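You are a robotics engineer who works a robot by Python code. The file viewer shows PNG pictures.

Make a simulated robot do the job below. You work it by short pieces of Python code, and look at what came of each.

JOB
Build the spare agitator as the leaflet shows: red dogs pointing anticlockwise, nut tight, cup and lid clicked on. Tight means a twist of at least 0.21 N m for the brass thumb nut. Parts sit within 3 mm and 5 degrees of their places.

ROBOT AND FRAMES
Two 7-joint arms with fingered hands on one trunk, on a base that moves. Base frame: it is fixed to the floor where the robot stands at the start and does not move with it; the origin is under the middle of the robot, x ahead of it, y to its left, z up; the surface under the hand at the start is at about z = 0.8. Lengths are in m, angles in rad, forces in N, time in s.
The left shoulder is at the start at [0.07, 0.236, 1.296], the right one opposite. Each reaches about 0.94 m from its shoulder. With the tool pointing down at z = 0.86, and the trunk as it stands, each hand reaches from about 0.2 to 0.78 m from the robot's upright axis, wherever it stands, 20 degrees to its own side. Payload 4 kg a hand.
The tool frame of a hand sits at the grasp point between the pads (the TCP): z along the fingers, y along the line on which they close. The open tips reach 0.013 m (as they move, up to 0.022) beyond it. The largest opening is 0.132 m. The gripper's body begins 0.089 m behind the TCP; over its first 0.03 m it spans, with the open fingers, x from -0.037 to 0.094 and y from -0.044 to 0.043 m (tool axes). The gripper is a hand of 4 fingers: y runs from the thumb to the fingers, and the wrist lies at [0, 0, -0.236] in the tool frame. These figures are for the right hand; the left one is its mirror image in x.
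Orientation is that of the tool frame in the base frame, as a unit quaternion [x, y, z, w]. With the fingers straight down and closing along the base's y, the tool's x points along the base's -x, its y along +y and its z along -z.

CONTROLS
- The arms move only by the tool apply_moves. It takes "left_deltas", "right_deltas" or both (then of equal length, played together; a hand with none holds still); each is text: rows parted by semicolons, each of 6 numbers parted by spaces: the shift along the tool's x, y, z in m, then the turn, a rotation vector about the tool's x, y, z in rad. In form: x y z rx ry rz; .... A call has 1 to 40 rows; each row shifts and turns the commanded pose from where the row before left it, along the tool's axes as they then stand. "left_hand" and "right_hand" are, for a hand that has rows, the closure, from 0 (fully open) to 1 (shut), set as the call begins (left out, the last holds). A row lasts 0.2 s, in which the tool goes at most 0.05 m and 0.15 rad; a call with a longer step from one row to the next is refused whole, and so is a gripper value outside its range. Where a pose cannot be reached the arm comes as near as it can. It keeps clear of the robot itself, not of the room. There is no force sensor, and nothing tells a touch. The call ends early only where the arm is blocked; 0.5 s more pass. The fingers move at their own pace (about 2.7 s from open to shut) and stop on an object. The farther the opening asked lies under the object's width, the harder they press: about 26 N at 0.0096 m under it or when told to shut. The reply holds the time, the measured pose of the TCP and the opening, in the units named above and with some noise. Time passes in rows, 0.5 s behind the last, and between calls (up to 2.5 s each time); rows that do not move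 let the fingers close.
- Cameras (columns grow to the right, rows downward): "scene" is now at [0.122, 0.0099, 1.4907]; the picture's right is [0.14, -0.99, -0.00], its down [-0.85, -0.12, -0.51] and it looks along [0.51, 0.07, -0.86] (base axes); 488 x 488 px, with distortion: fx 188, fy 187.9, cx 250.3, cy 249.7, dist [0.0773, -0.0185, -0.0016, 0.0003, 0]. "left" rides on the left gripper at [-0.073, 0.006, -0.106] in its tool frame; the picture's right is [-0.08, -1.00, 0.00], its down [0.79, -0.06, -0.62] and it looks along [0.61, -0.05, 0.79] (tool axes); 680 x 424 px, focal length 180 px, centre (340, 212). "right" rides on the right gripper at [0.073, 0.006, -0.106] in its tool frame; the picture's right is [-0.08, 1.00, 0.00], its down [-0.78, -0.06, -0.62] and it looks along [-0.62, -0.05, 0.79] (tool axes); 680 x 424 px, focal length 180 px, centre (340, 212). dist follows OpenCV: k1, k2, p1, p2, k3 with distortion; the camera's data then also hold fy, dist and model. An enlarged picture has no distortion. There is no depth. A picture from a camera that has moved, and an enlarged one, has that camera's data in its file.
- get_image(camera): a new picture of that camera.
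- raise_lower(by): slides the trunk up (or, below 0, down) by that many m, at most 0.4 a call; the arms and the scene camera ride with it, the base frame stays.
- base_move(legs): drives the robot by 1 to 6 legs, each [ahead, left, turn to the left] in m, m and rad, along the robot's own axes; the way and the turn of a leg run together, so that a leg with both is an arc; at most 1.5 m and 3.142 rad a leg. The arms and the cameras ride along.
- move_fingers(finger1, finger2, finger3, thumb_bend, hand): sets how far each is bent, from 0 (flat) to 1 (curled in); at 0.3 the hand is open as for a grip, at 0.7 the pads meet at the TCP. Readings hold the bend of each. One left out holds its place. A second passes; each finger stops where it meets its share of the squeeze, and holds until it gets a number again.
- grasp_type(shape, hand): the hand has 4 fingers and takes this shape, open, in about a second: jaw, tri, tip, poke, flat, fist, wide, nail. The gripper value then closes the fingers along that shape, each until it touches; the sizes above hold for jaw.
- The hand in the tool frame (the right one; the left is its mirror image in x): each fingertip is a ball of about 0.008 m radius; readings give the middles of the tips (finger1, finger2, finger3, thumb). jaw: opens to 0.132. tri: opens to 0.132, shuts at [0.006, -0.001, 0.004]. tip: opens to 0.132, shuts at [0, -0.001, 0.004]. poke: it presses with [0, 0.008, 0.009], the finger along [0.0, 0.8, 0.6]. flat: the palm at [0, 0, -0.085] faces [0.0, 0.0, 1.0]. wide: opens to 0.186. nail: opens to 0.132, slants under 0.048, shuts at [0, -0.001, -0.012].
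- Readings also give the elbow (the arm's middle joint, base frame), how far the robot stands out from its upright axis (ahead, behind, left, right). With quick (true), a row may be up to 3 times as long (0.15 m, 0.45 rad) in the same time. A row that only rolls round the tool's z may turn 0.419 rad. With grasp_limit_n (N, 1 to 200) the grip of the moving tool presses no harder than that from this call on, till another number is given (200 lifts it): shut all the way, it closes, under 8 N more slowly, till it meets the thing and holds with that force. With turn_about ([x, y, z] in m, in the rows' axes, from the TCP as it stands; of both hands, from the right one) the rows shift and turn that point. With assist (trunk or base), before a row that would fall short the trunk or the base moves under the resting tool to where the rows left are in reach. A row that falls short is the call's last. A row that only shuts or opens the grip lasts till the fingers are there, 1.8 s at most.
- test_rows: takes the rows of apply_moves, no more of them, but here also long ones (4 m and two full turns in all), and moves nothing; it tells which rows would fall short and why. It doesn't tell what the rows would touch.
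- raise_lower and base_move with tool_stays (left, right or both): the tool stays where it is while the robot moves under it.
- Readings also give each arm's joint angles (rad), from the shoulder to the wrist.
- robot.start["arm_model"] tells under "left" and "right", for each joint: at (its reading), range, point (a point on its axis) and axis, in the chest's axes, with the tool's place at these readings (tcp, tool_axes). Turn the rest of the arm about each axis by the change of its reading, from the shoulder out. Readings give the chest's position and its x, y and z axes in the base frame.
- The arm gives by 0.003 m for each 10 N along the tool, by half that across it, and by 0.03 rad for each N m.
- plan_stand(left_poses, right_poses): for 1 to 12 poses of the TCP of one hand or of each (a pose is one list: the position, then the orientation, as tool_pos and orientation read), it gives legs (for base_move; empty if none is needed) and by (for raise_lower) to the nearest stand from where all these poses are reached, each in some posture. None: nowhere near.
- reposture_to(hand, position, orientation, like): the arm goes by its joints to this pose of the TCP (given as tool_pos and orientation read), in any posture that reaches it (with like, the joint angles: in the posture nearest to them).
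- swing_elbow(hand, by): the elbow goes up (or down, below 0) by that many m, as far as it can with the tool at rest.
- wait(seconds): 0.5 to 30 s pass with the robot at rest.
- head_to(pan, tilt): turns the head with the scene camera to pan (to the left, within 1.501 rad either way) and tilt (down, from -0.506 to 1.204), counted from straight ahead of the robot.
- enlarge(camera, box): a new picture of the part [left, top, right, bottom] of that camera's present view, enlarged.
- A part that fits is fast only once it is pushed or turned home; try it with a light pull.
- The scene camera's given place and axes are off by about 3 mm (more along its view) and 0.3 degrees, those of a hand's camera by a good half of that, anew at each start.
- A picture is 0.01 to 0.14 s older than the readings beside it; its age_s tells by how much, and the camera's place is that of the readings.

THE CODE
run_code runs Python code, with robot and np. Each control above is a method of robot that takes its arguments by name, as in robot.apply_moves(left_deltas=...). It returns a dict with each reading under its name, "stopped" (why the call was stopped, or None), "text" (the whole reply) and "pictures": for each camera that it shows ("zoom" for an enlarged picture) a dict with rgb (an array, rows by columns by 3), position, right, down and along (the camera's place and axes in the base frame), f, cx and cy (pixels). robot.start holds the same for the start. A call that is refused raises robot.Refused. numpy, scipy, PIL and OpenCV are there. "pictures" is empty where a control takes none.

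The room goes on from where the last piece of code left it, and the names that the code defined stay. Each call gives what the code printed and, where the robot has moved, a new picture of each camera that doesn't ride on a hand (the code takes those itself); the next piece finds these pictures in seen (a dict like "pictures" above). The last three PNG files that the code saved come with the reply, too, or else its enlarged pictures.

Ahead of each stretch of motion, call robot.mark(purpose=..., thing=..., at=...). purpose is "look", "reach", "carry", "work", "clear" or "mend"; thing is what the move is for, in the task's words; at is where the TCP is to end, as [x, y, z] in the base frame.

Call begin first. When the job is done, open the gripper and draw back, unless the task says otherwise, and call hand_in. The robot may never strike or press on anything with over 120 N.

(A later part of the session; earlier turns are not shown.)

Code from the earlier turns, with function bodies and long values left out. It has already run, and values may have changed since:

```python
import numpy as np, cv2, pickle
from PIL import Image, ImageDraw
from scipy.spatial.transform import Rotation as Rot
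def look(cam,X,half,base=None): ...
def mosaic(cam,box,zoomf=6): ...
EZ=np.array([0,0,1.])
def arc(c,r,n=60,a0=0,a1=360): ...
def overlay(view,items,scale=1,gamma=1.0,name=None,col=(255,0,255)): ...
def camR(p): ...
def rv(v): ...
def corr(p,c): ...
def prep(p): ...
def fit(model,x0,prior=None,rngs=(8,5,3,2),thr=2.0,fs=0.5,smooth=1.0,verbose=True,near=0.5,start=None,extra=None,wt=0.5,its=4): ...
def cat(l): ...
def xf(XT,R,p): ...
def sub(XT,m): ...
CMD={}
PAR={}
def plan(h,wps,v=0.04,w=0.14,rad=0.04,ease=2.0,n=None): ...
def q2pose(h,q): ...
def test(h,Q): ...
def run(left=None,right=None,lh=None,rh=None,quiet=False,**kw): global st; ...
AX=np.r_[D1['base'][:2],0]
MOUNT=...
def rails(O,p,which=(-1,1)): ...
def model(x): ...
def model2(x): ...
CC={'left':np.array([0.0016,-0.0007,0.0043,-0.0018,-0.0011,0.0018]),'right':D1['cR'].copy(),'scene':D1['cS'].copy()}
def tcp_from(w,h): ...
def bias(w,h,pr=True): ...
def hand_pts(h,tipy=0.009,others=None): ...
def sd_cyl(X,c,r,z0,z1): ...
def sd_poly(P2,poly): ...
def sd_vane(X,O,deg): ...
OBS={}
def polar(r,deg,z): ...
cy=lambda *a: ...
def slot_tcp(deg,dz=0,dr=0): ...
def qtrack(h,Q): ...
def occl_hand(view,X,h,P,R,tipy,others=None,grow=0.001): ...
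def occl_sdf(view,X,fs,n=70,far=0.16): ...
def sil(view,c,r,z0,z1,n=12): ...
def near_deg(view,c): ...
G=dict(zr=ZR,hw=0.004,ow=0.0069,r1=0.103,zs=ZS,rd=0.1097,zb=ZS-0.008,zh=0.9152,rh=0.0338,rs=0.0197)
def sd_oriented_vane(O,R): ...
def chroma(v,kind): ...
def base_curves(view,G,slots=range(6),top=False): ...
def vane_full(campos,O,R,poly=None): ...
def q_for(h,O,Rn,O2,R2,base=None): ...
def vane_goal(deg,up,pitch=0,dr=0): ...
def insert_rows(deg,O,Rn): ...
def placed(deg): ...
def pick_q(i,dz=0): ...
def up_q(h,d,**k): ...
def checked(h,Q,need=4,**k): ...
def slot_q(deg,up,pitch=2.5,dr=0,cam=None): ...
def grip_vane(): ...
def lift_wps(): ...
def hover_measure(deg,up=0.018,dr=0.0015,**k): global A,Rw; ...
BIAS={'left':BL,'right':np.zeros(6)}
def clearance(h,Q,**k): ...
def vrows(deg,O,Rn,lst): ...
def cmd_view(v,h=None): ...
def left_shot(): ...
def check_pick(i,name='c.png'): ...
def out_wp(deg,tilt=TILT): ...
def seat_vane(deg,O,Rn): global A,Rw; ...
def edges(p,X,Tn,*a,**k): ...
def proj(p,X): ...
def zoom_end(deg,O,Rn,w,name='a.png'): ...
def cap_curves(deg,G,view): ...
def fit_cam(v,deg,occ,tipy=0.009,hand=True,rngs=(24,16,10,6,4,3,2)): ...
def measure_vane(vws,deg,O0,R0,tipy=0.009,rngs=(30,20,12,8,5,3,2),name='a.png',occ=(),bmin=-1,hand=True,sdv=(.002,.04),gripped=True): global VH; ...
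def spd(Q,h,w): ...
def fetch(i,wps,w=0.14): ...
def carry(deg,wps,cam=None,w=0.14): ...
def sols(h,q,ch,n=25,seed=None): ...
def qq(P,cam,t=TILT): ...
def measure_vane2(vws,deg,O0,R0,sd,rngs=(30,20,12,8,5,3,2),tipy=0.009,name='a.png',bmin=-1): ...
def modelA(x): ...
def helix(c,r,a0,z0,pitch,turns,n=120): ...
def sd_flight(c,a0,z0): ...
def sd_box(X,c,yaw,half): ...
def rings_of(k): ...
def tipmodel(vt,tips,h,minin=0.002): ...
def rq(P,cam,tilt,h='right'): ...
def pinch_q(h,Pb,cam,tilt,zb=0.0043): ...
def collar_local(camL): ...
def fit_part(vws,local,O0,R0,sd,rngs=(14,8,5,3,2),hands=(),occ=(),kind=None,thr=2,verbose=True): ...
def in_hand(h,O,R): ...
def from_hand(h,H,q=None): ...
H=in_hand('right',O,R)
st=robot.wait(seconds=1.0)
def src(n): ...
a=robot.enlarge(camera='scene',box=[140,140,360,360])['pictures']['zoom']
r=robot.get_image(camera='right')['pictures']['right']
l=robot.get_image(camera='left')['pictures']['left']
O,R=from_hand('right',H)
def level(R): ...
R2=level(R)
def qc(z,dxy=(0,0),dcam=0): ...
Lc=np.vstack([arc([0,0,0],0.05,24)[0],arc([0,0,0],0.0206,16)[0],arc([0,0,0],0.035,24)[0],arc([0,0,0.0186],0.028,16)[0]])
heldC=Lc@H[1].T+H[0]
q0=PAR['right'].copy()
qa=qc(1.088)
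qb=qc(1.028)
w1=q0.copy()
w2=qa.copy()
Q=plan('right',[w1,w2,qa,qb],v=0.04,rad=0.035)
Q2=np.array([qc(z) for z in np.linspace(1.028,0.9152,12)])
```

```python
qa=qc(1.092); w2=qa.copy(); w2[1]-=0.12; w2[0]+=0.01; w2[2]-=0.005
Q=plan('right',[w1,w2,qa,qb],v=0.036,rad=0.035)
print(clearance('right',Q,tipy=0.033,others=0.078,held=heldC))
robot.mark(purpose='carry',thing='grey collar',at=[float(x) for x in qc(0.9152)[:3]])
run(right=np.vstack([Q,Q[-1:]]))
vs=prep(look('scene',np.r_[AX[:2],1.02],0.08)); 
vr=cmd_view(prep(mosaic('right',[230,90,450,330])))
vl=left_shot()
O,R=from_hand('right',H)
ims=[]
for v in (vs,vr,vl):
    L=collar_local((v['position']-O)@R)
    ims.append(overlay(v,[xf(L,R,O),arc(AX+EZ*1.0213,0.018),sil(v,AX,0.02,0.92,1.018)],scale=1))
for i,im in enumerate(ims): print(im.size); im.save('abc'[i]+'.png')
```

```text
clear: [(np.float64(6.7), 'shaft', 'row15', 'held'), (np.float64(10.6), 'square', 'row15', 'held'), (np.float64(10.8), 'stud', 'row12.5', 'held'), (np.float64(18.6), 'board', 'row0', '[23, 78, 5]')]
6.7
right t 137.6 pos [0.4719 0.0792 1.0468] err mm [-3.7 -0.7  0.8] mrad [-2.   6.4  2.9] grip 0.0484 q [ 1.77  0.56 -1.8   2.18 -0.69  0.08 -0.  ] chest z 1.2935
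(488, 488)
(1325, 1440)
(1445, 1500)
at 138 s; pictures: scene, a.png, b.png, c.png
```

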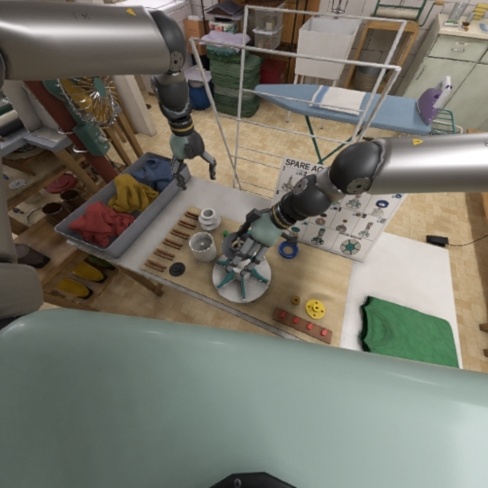

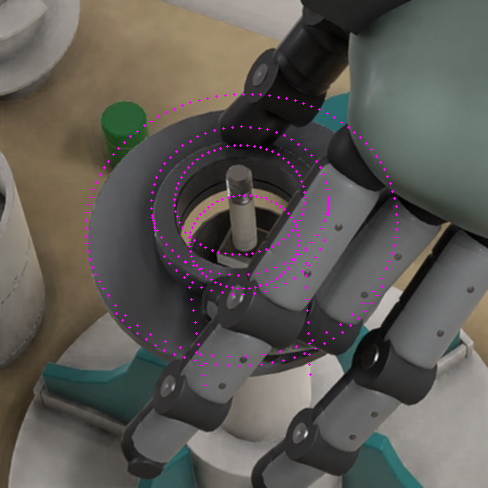

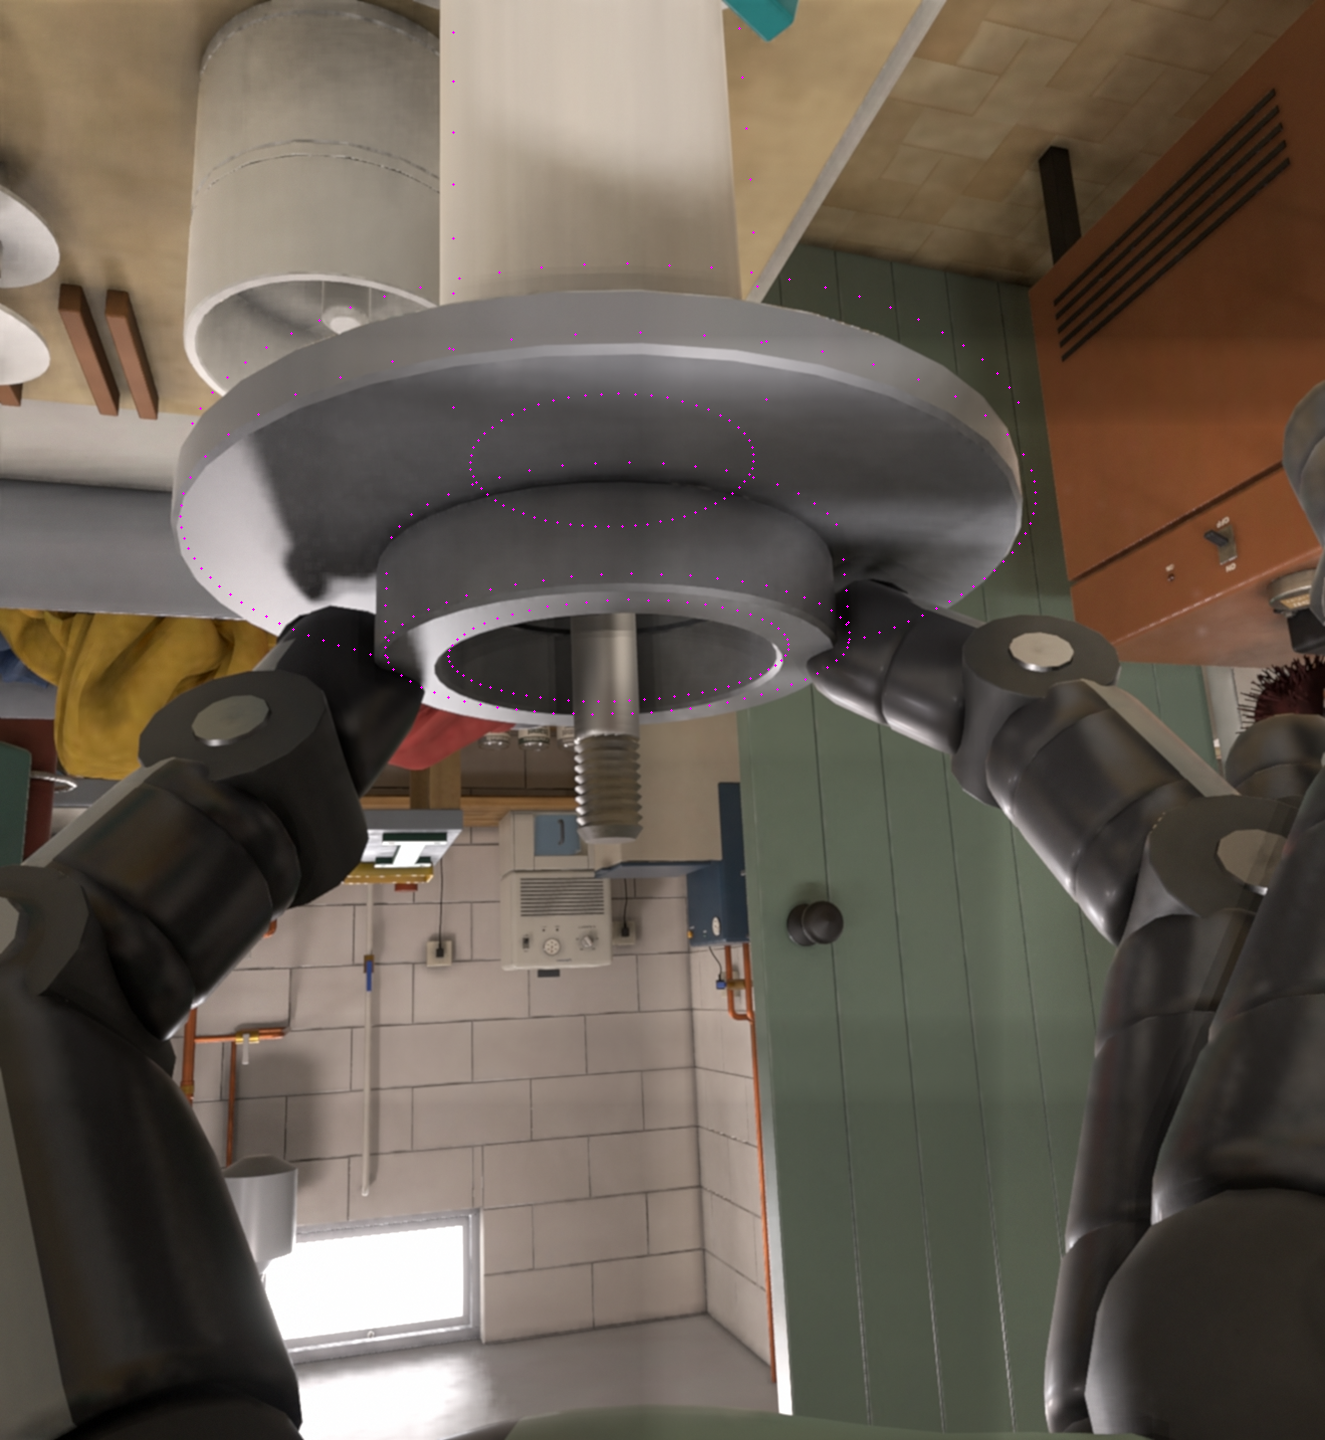

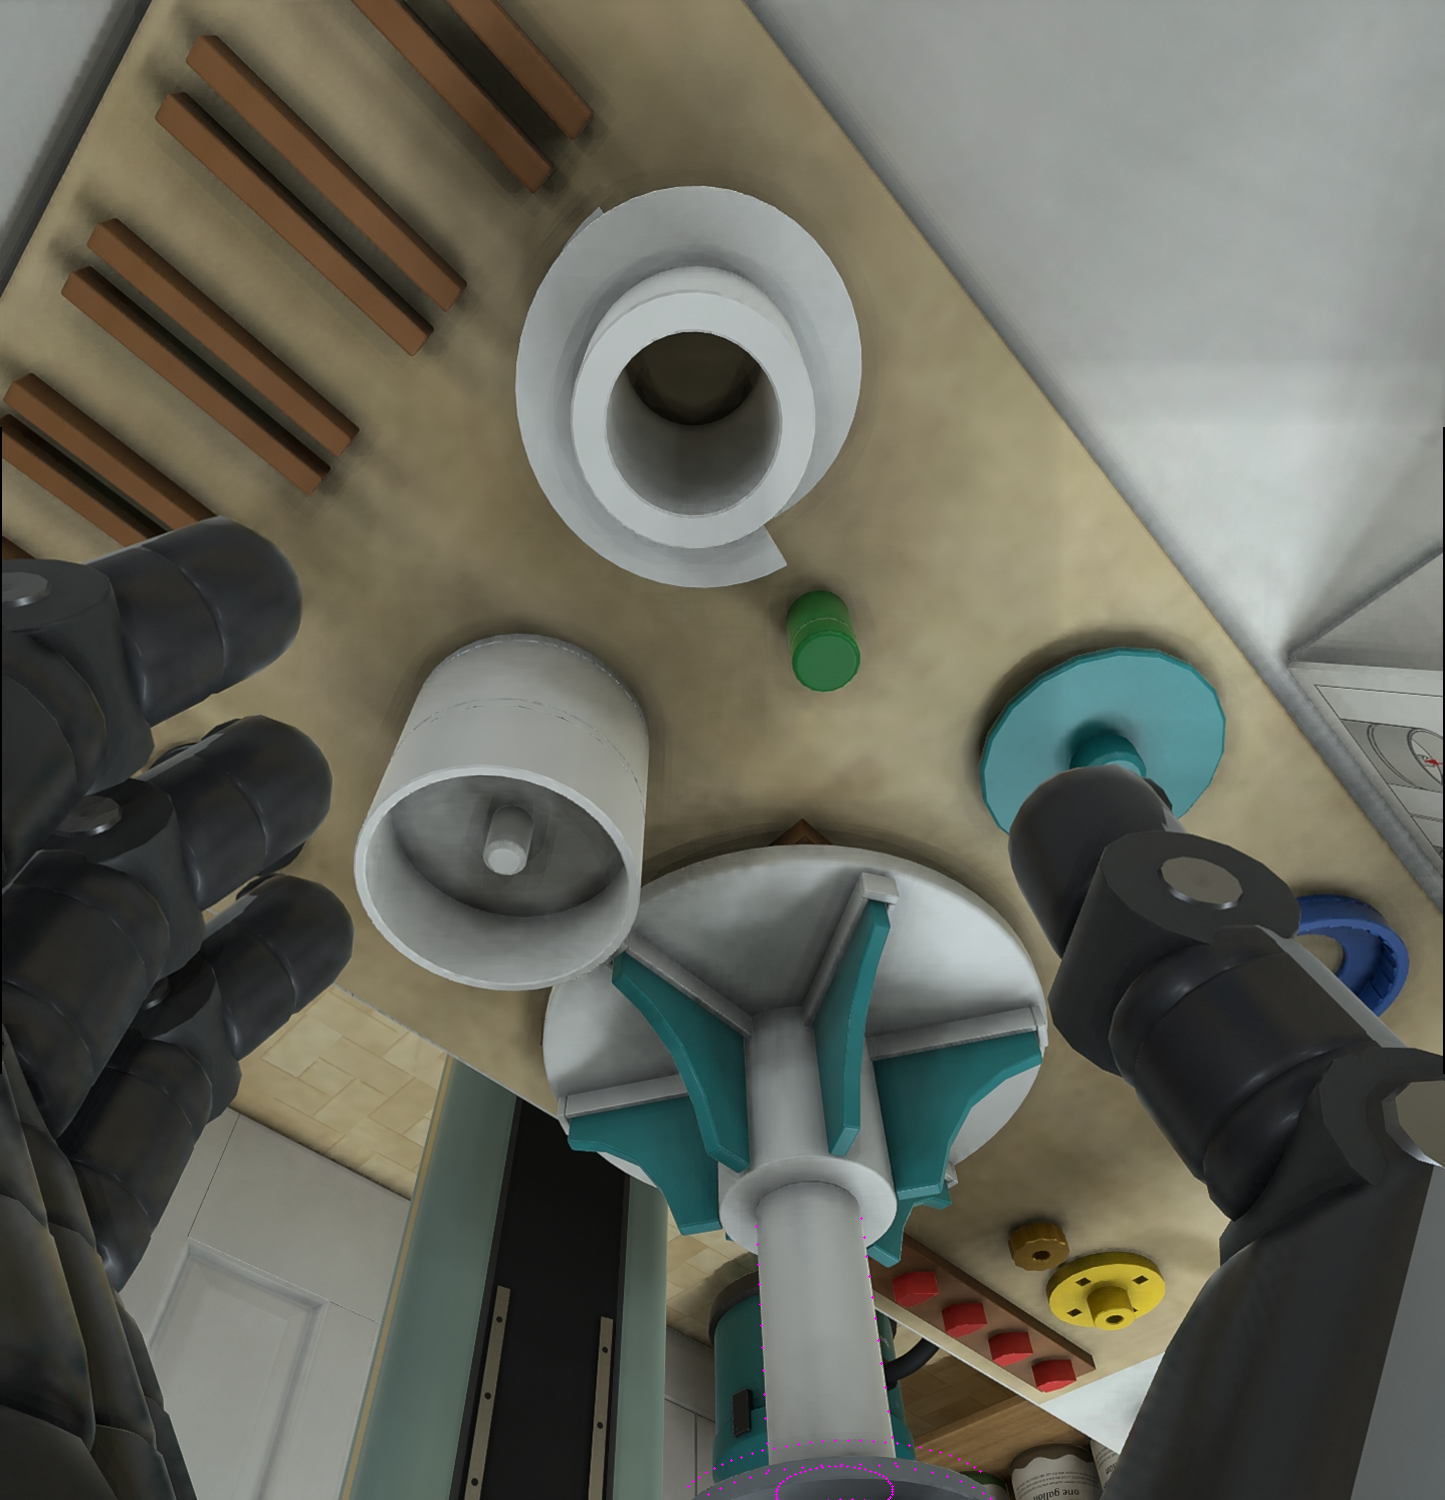

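```python
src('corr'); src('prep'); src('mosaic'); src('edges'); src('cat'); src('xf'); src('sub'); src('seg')
vl=cmd_view(prep(mosaic('left',[310,250,420,350])))
vs=prep(mosaic('scene',[205,210,275,280]))
ims=[]
for v in (vs,vl):
    L=collar_local((v['position']-O)@R)
    ims.append(overlay(v,[xf(L,R,O),arc(AX+EZ*1.0213,0.018),sil(v,AX,0.02,0.92,1.018)],scale=2))
for i,im in enumerate(ims): print(im.size); im.save('abc'[i]+'.png')
print(MOUNT, CC)
```

```text
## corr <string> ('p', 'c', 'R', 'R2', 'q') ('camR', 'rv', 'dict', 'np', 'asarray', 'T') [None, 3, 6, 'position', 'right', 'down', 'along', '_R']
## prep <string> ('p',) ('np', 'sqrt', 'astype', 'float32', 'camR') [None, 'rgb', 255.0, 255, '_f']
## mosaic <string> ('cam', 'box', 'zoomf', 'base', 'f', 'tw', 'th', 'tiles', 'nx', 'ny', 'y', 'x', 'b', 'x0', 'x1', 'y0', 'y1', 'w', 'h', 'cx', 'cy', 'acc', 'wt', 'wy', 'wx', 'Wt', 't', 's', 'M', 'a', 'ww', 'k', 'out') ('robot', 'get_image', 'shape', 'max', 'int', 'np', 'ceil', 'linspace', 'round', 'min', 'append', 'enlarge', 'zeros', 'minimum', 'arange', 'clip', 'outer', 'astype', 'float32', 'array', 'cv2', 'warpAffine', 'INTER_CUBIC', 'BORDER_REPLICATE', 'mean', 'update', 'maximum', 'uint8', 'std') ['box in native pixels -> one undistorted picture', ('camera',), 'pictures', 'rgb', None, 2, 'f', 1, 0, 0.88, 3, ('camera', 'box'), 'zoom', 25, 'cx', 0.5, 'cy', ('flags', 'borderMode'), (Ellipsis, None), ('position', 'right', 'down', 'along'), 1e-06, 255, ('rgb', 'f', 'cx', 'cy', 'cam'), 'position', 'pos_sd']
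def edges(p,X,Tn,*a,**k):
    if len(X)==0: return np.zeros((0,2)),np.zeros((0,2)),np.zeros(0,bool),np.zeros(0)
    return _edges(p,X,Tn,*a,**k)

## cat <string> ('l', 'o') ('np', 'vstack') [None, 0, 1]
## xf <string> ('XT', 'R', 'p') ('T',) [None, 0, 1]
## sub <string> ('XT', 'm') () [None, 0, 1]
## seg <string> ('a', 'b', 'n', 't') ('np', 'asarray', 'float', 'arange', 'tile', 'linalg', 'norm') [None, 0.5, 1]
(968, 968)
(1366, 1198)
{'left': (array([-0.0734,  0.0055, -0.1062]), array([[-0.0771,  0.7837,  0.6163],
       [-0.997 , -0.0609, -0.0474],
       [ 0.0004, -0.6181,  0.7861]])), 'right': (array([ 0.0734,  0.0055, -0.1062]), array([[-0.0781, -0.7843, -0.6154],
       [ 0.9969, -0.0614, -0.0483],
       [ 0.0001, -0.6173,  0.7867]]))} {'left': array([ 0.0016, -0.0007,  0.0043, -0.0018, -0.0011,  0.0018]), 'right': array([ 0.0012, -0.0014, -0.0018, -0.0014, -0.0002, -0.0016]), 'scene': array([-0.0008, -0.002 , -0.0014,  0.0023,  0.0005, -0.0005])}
at 138 s; pictures: a.png, b.png
```

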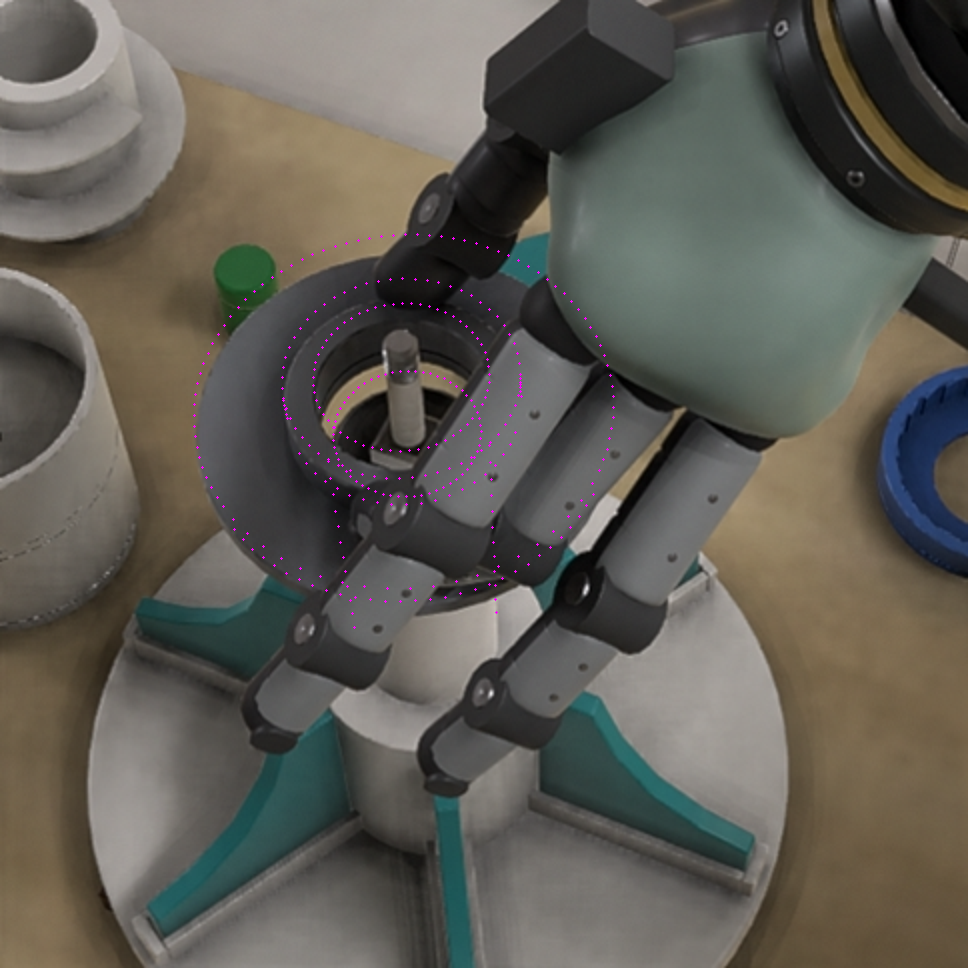

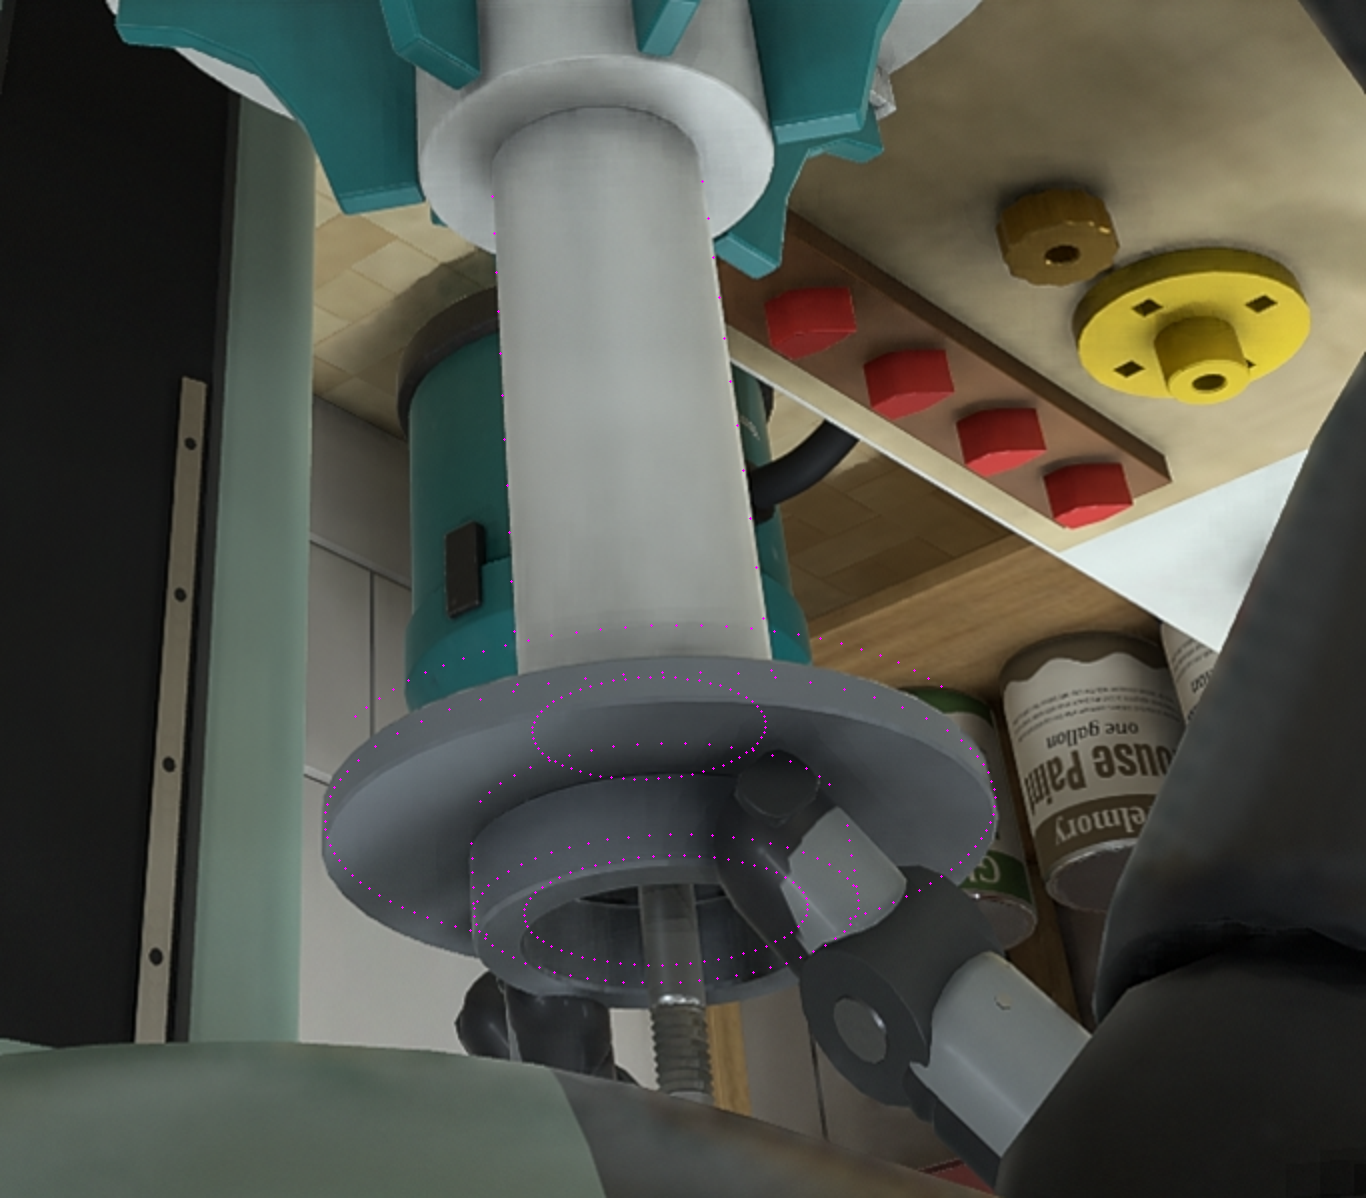

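```python
def shot(cam,box):
    v=prep(mosaic(cam,box))
    if cam!='scene': v=cmd_view(v,cam)
    return corr(v,CC[cam])
def inview(v,X,m=6):
    uv=proj(v,X); h,w=v['rgb'].shape[:2]; d=(X-v['position'])@camR(v)[:,2]
    return (d>0.01)&(uv[:,0]>m)&(uv[:,1]>m)&(uv[:,0]<w-m)&(uv[:,1]<h-m)
def vis(v,XT,hands=(),occ=()):
    X=XT[0]; m=inview(v,X)
    for h_,ty,ot in hands: m&=~occl_hand(v,X,h_,CMD[h_][0]+BIAS[h_][:3],CMD[h_][1],ty,ot)
    if occ: m&=~occl_sdf(v,X,occ)
    return m
def jfit(vws,static,local,O0,R0,sd,hands=(),occ_s=(),occ_p=(),csd=(0.0015,0.004),rngs=(16,10,6,4,3,2),kind=None,thr=2,verbose=True):
    """joint fit: part pose + camera poses (held by static curves)"""
    it=[]
    for w in vws:
        S=static(w); S=sub(S,vis(w,S,hands,occ_s))
        L=local((w['position']-O0)@R0); L=sub(L,vis(w,xf(L,R0,O0),hands,occ_p)); it.append((w,chroma(w,kind) if kind else w,S,L))
    ps=lambda x:(O0+x[:3],rv(x[3:6])@R0)
    def model(x):
        O,R=ps(x); out=[]
        for i,(w,wc,S,L) in enumerate(it):
            c=x[6+6*i:12+6*i]; out+= [(corr(w,c),S),(corr(wc,c),xf(L,R,O))]
        return out
    n=len(vws); x=fit(model,np.zeros(6+6*n),np.r_[sd,np.tile([csd[0]]*3+[csd[1]]*3,n)],rngs=rngs,thr=thr,smooth=1.2,verbose=verbose)
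    m=model(x); jfit.m=[(corr(vws[i],x[6+6*i:12+6*i]),[m[2*i][1],m[2*i+1][1]]) for i in range(n)]; jfit.x=x
    if verbose:
        print('  part d mm',(x[:3]*1000).round(2),'mrad',(x[3:6]*1000).round(1),'sd',(fit.sd[:6]*1000).round(2))
        for i in range(n): print('  cam',vws[i]['cam'],(x[6+6*i:12+6*i]*1000).round(1))
    return ps(x)
def jshow(maxw=1000):
    for i,(v,XT) in enumerate(jfit.m[:3]):
        overlay(v,XT,scale=min(2,maxw/v['rgb'].shape[1])).save('abc'[i]+'.png')
print(G)
def stat_base(v,z0=0.92,z1=1.015):
    return cat([base_curves(v,G),sil(v,AX,0.004,1.032,1.053,10)])
vs=shot('scene',[205,210,275,305]); vr=shot('right',[235,10,445,250]); vl=shot('left',[300,190,420,345])
O,R=from_hand('right',H)
occC=[cy(O[:2],0.05,O[2],O[2]+0.0067),cy(O[:2],0.028,O[2],O[2]+0.016)]
occB=[OBS[k] for k in OBS if k.startswith('vane') or k in('hub','shaft','cup')]
O1,R1=jfit([vs,vr,vl],stat_base,collar_local,O,R,[.003]*3+[.04,.04,1e-4],hands=[('right',0.033,0.078),('left',0.049,None)],occ_s=occC+occB)
print(O1-np.r_[AX[:2],0],R1[:,2]); jshow()
```

```text
{'zr': np.float64(0.8494937774883528), 'hw': 0.00395, 'ow': 0.00685, 'r1': 0.103, 'zs': np.float64(0.8366963025020968), 'rd': 0.1097, 'zb': 0.8269, 'zh': 0.9152, 'rh': 0.0339, 'rs': 0.02}
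  n 605 of 1184 med|e| 0.19 inl 0.95
  part d mm [-0.99  0.48  0.07] mrad [12.   8.8  0. ] sd [0.06 0.15 0.14 1.5  1.18 0.1 ]
  cam scene [-1.  -0.  -0.4  0.6  1.6  0.2]
  cam right [ 0.7 -0.9  0.6 -2.8  1.2  1.6]
  cam left [-1.  -1.4  0.4  0.5  0.9  1.3]
[-0.001   0.0005  1.0281] [ 0.0089 -0.0121  0.9999]
at 138 s; pictures: a.png, b.png, c.png
```

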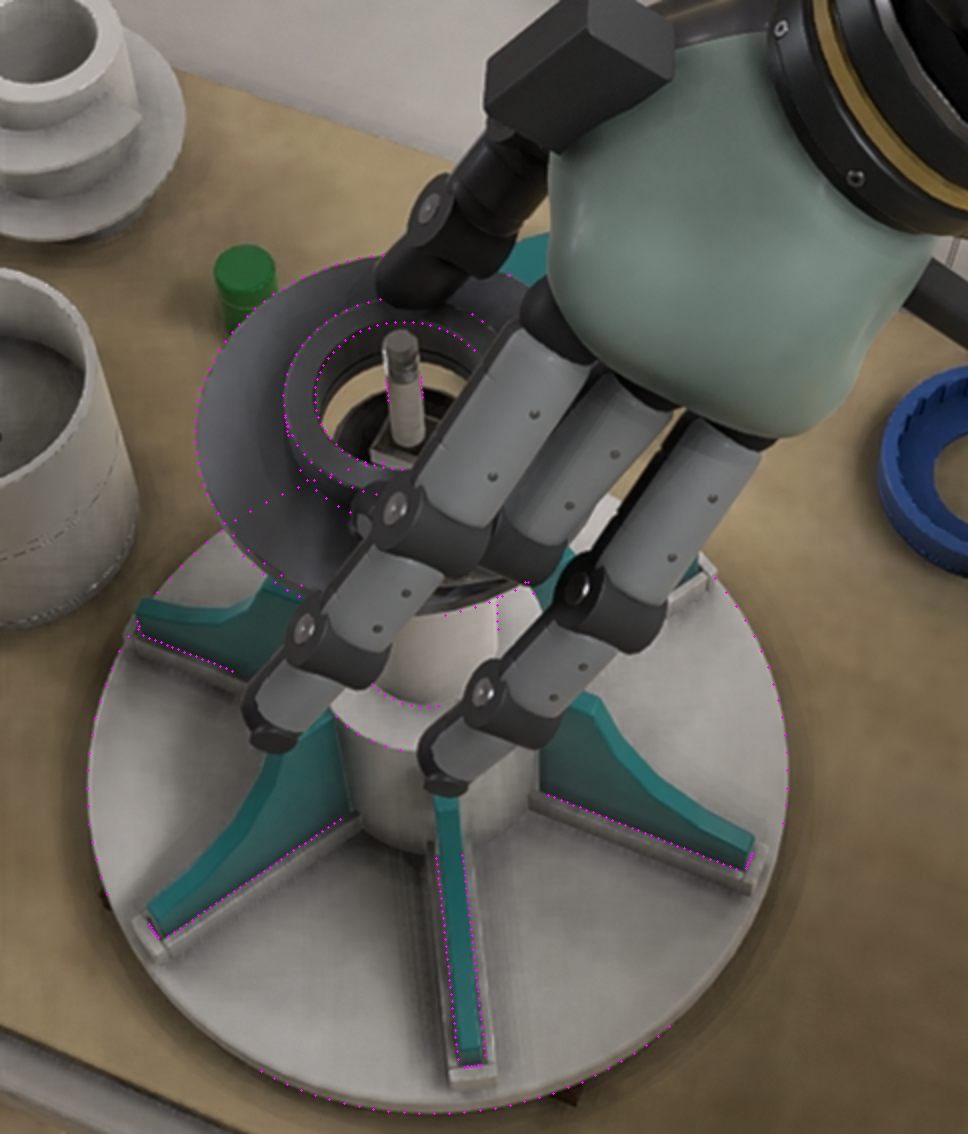

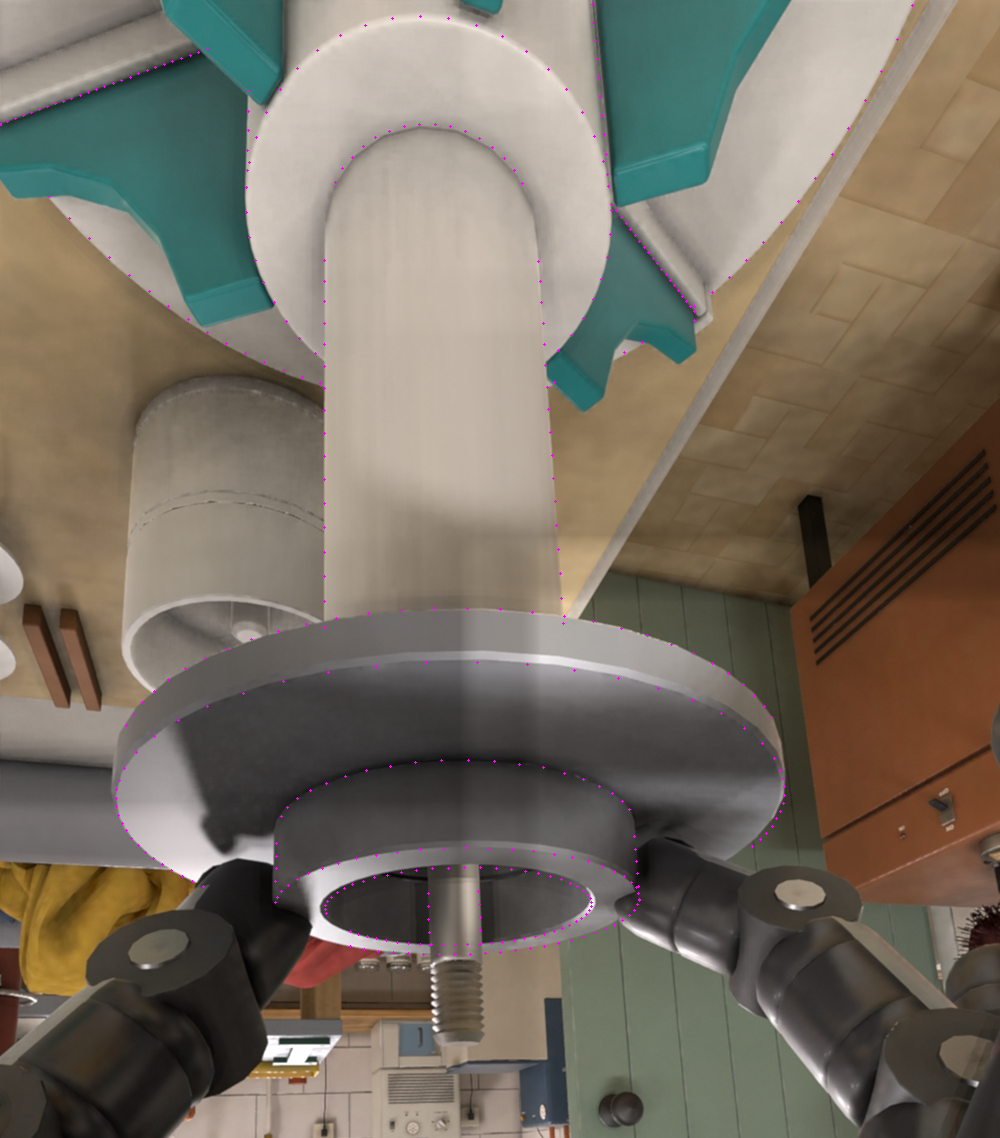

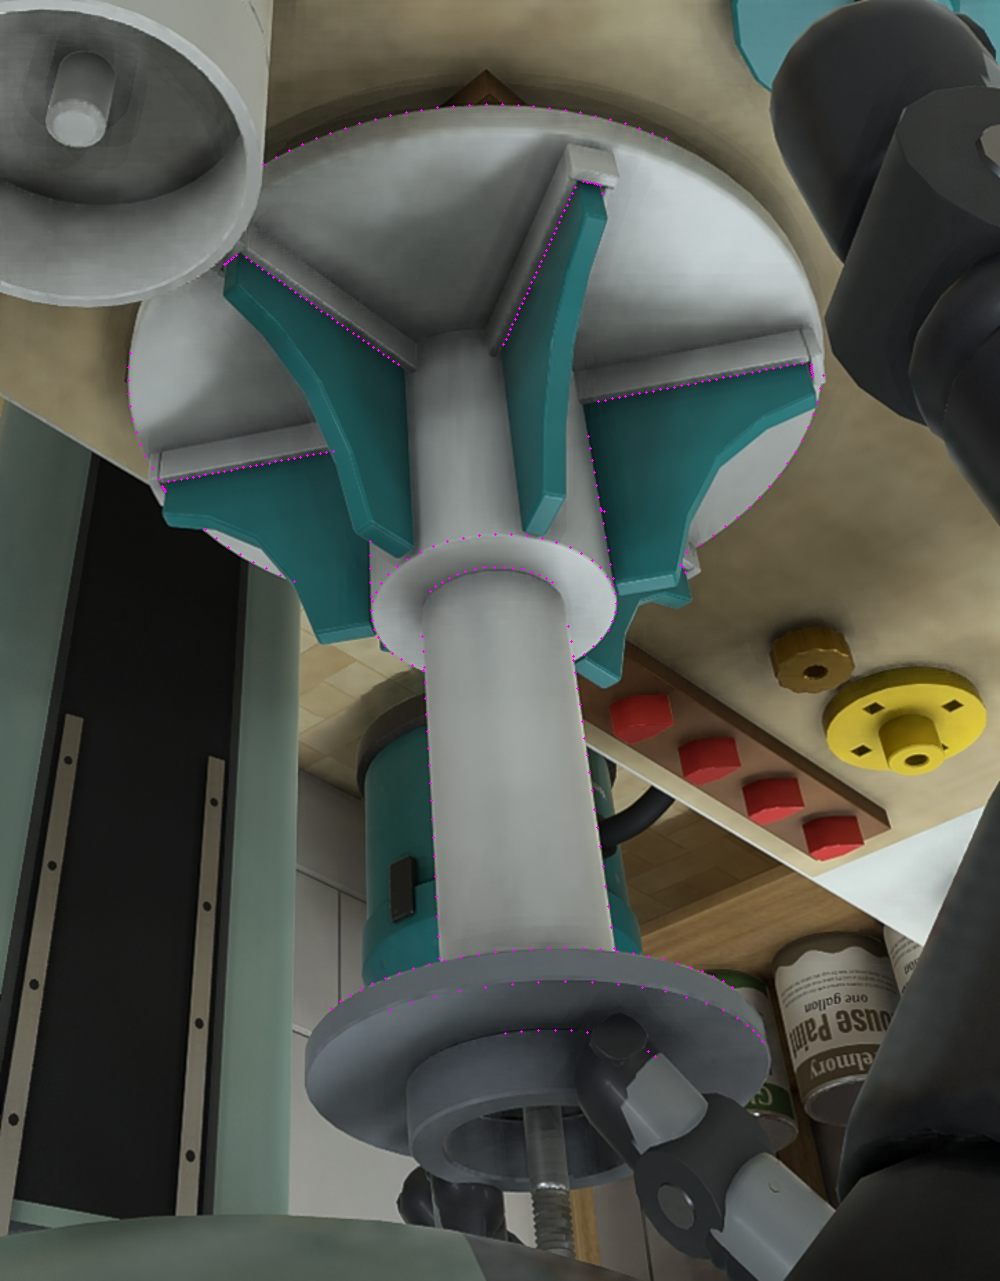

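```python
O,R=O1,R1; R2=level(R); H=in_hand('right',O,R); qbase=PAR['right'].copy()
def qpart(h,O,R,R2,base):
    return lambda z,dxy=(0,0): q_for(h,O,R,np.array([AX[0]+dxy[0],AX[1]+dxy[1],z]),R2,base=base)
qc=qpart('right',O,R,R2,qbase)
Q=np.array([qc(z) for z in (1.026,1.023,1.019,1.014,1.007,1.0)])
run(right=Q)
vs=shot('scene',[205,210,275,305]); vr=shot('right',[235,10,445,250]); vl=shot('left',[300,190,420,345])
def fit_collar():
    O,R=from_hand('right',H)
    occC=[cy(O[:2],0.05,O[2],O[2]+0.0067),cy(O[:2],0.028,O[2],O[2]+0.016)]
    O1,R1=jfit([vs,vr,vl],stat_base,collar_local,O,R,[.003]*3+[.04,.04,1e-4],hands=[('right',0.033,0.078),('left',0.049,None)],occ_s=occC+occB,occ_p=[OBS['shaft']])
    print(O1-np.r_[AX[:2],0],R1[:,2]); return O1,R1
O1,R1=fit_collar(); jshow(800); print(st['right_fingertips'])
```

```text
right t 139.2 pos [0.473  0.0792 1.0192] err mm [-3.4 -0.4  1.2] mrad [3.4 5.2 1. ] grip 0.0482 q [ 1.72  0.55 -1.84  2.16 -0.68  0.03 -0.06] chest z 1.2935
  n 613 of 1238 med|e| 0.19 inl 0.96
  part d mm [ 0.5  -0.23  1.2 ] mrad [ 3.3 -2.2 -0. ] sd [0.05 0.1  0.14 1.43 1.14 0.1 ]
  cam scene [-1.   0.4 -0.5  1.   1.7  0.9]
  cam right [ 0.2  0.1 -0.  -5.5  1.9  0.9]
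  cam left [-1.  -0.5 -0.3  2.6  1.   1.3]
[ 0.0005 -0.0003  1.0012] [-0.0023 -0.0034  1.    ]
[[0.0229, 0.0784, 0.0029], [-0.0003, 0.0256, 0.0044], [-0.0229, 0.0819, 0.0018], [0.0001, -0.039, 0.0039]]
at 139 s; pictures: scene, a.png, b.png, c.png
```

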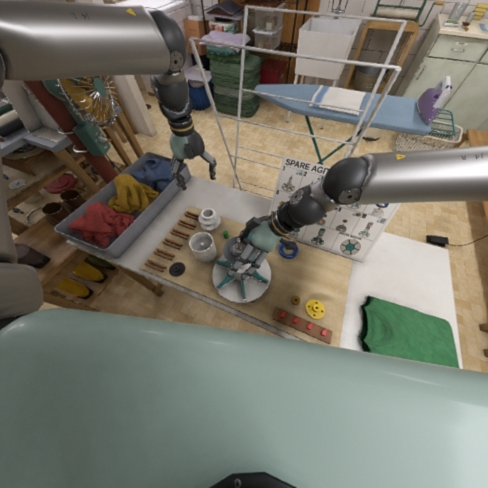

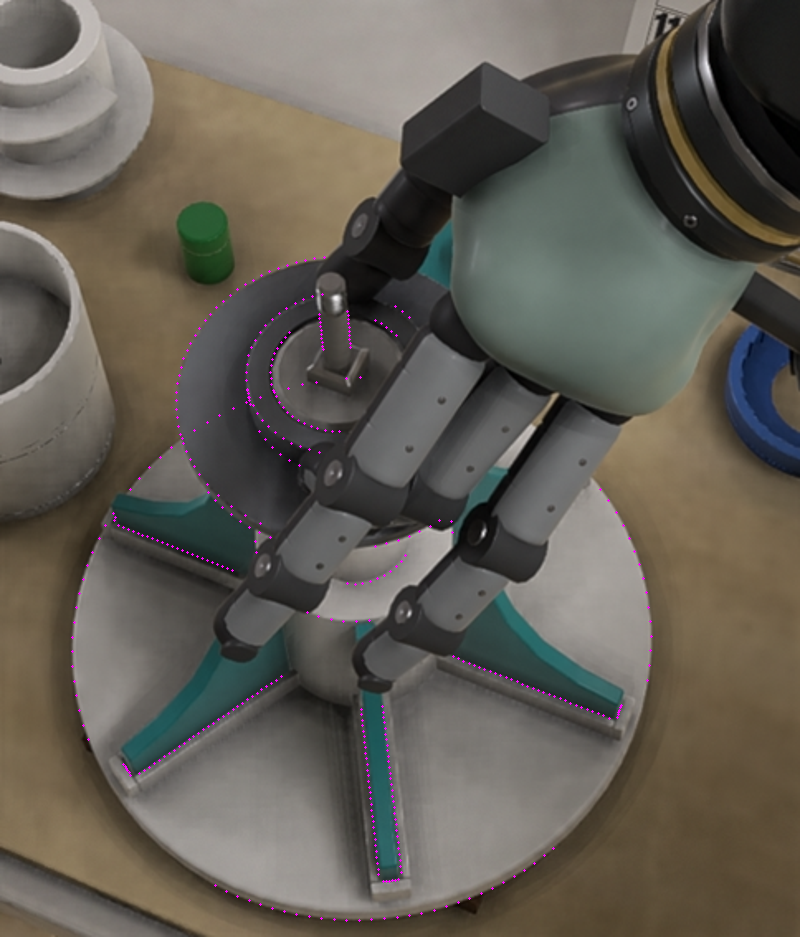

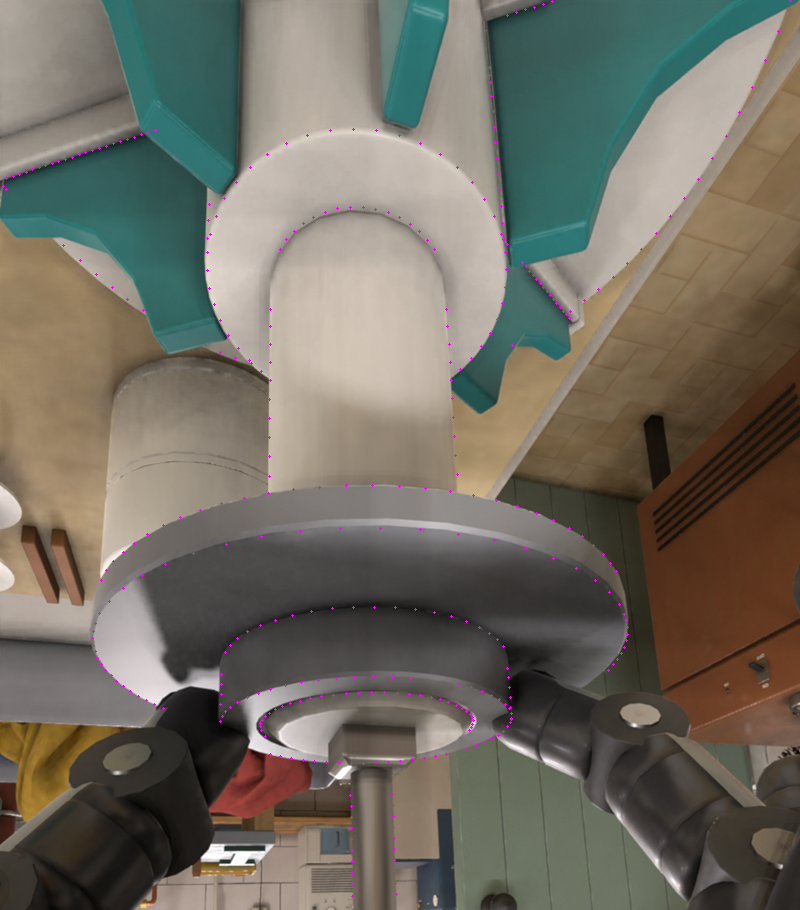

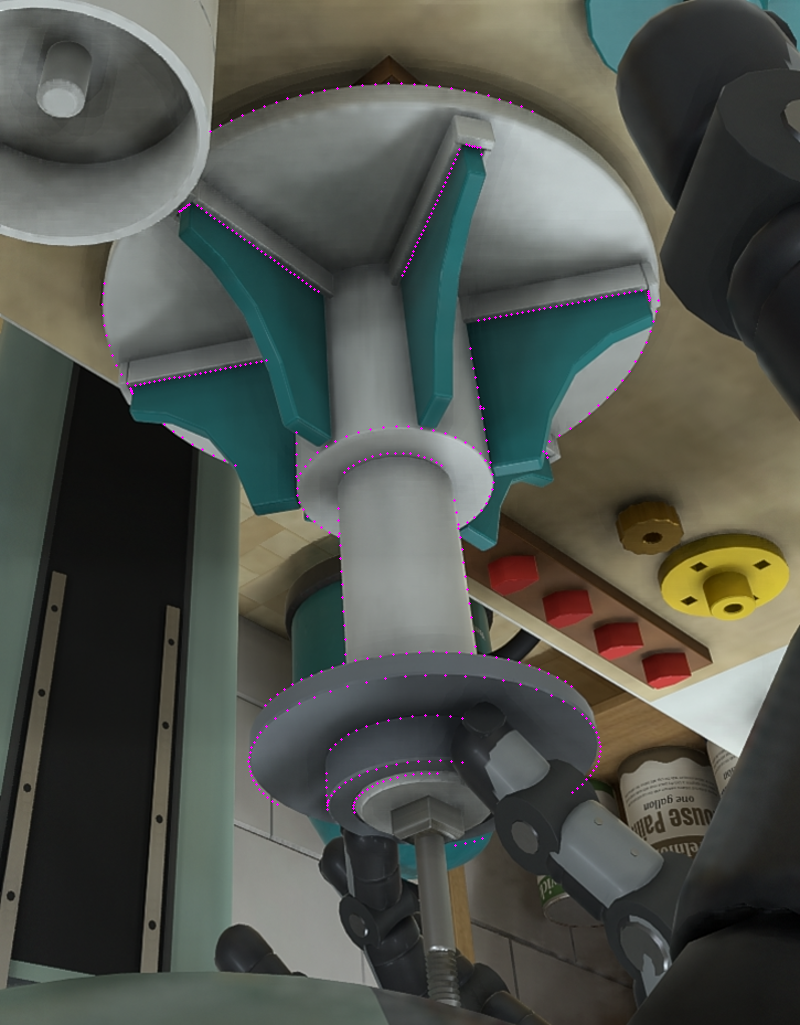

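```python
C,Rr=hand_pts('right',0.033,0.078)
for z in np.linspace(1.0,0.915,10):
    q=qc(z); P,Rt=q2pose('right',q); X=P+BIAS['right'][:3]+C@(rv(BIAS['right'][3:])@Rt).T
    m=C[:,2]<-0.02
    print(round(z,3),[(k,round(1000*(OBS[k](X[m])-Rr[m]).min(),1),(C[m][(OBS[k](X[m])-Rr[m]).argmin()]*1000).round().tolist()) for k in('shaft','stud')])
```

```text
1.0 [('shaft', np.float64(17.1), [0.0, -41.0, -25.0]), ('stud', np.float64(25.2), [0.0, -41.0, -25.0])]
0.991 [('shaft', np.float64(11.6), [0.0, -41.0, -25.0]), ('stud', np.float64(25.2), [0.0, -41.0, -25.0])]
0.981 [('shaft', np.float64(9.2), [0.0, -41.0, -25.0]), ('stud', np.float64(25.2), [0.0, -41.0, -25.0])]
0.972 [('shaft', np.float64(9.2), [0.0, -41.0, -25.0]), ('stud', np.float64(25.2), [0.0, -41.0, -25.0])]
0.962 [('shaft', np.float64(9.2), [0.0, -41.0, -25.0]), ('stud', np.float64(25.2), [0.0, -41.0, -25.0])]
0.953 [('shaft', np.float64(9.2), [0.0, -41.0, -25.0]), ('stud', np.float64(25.2), [0.0, -41.0, -25.0])]
0.943 [('shaft', np.float64(9.2), [0.0, -41.0, -25.0]), ('stud', np.float64(23.5), [-41.0, 0.0, -108.0])]
0.934 [('shaft', np.float64(9.2), [0.0, -41.0, -25.0]), ('stud', np.float64(22.8), [-41.0, 0.0, -108.0])]
0.924 [('shaft', np.float64(9.2), [0.0, -41.0, -25.0]), ('stud', np.float64(22.8), [-41.0, 0.0, -108.0])]
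0.915 [('shaft', np.float64(9.2), [0.0, -41.0, -25.0]), ('stud', np.float64(22.8), [-41.0, 0.0, -108.0])]
at 139 s; pictures: none, as the robot has not moved
```

```python
Q=plan('right',[qc(0.9185,(-0.0002,0))],v=0.014)
print(len(Q)); run(right=Q)
vs=shot('scene',[205,210,275,305]); vr=shot('right',[235,70,445,290]); vl=shot('left',[300,190,420,345])
O1,R1=fit_collar(); jshow(800); print(st['right_fingertips'])
```

```text
8
right t 141.2 pos [0.4734 0.0793 0.9373] err mm [-2.8 -0.3  0.8] mrad [1.5 5.1 5.4] grip 0.0482 q [ 1.56  0.52 -1.94  2.07 -0.57 -0.08 -0.23] chest z 1.2964
  n 545 of 993 med|e| 0.17 inl 0.98
  part d mm [ 0.04 -0.63  0.71] mrad [ -8.3 -12.8   0. ] sd [0.06 0.1  0.16 2.91 1.36 0.1 ]
  cam scene [-0.9 -1.  -0.3 -0.9  1.5  0.7]
  cam right [ 1.3  0.2  0.2 -1.9 -2.6 -1.1]
  cam left [-1.  -1.2 -0.2  1.2  0.7  1.5]
[-0.0001 -0.0007  0.9192] [-0.0128  0.0083  0.9999]
[[0.0229, 0.0784, 0.0029], [-0.0003, 0.0256, 0.0044], [-0.0229, 0.0819, 0.0018], [0.0001, -0.039, 0.0039]]
at 141 s; pictures: scene, a.png, b.png, c.png
```

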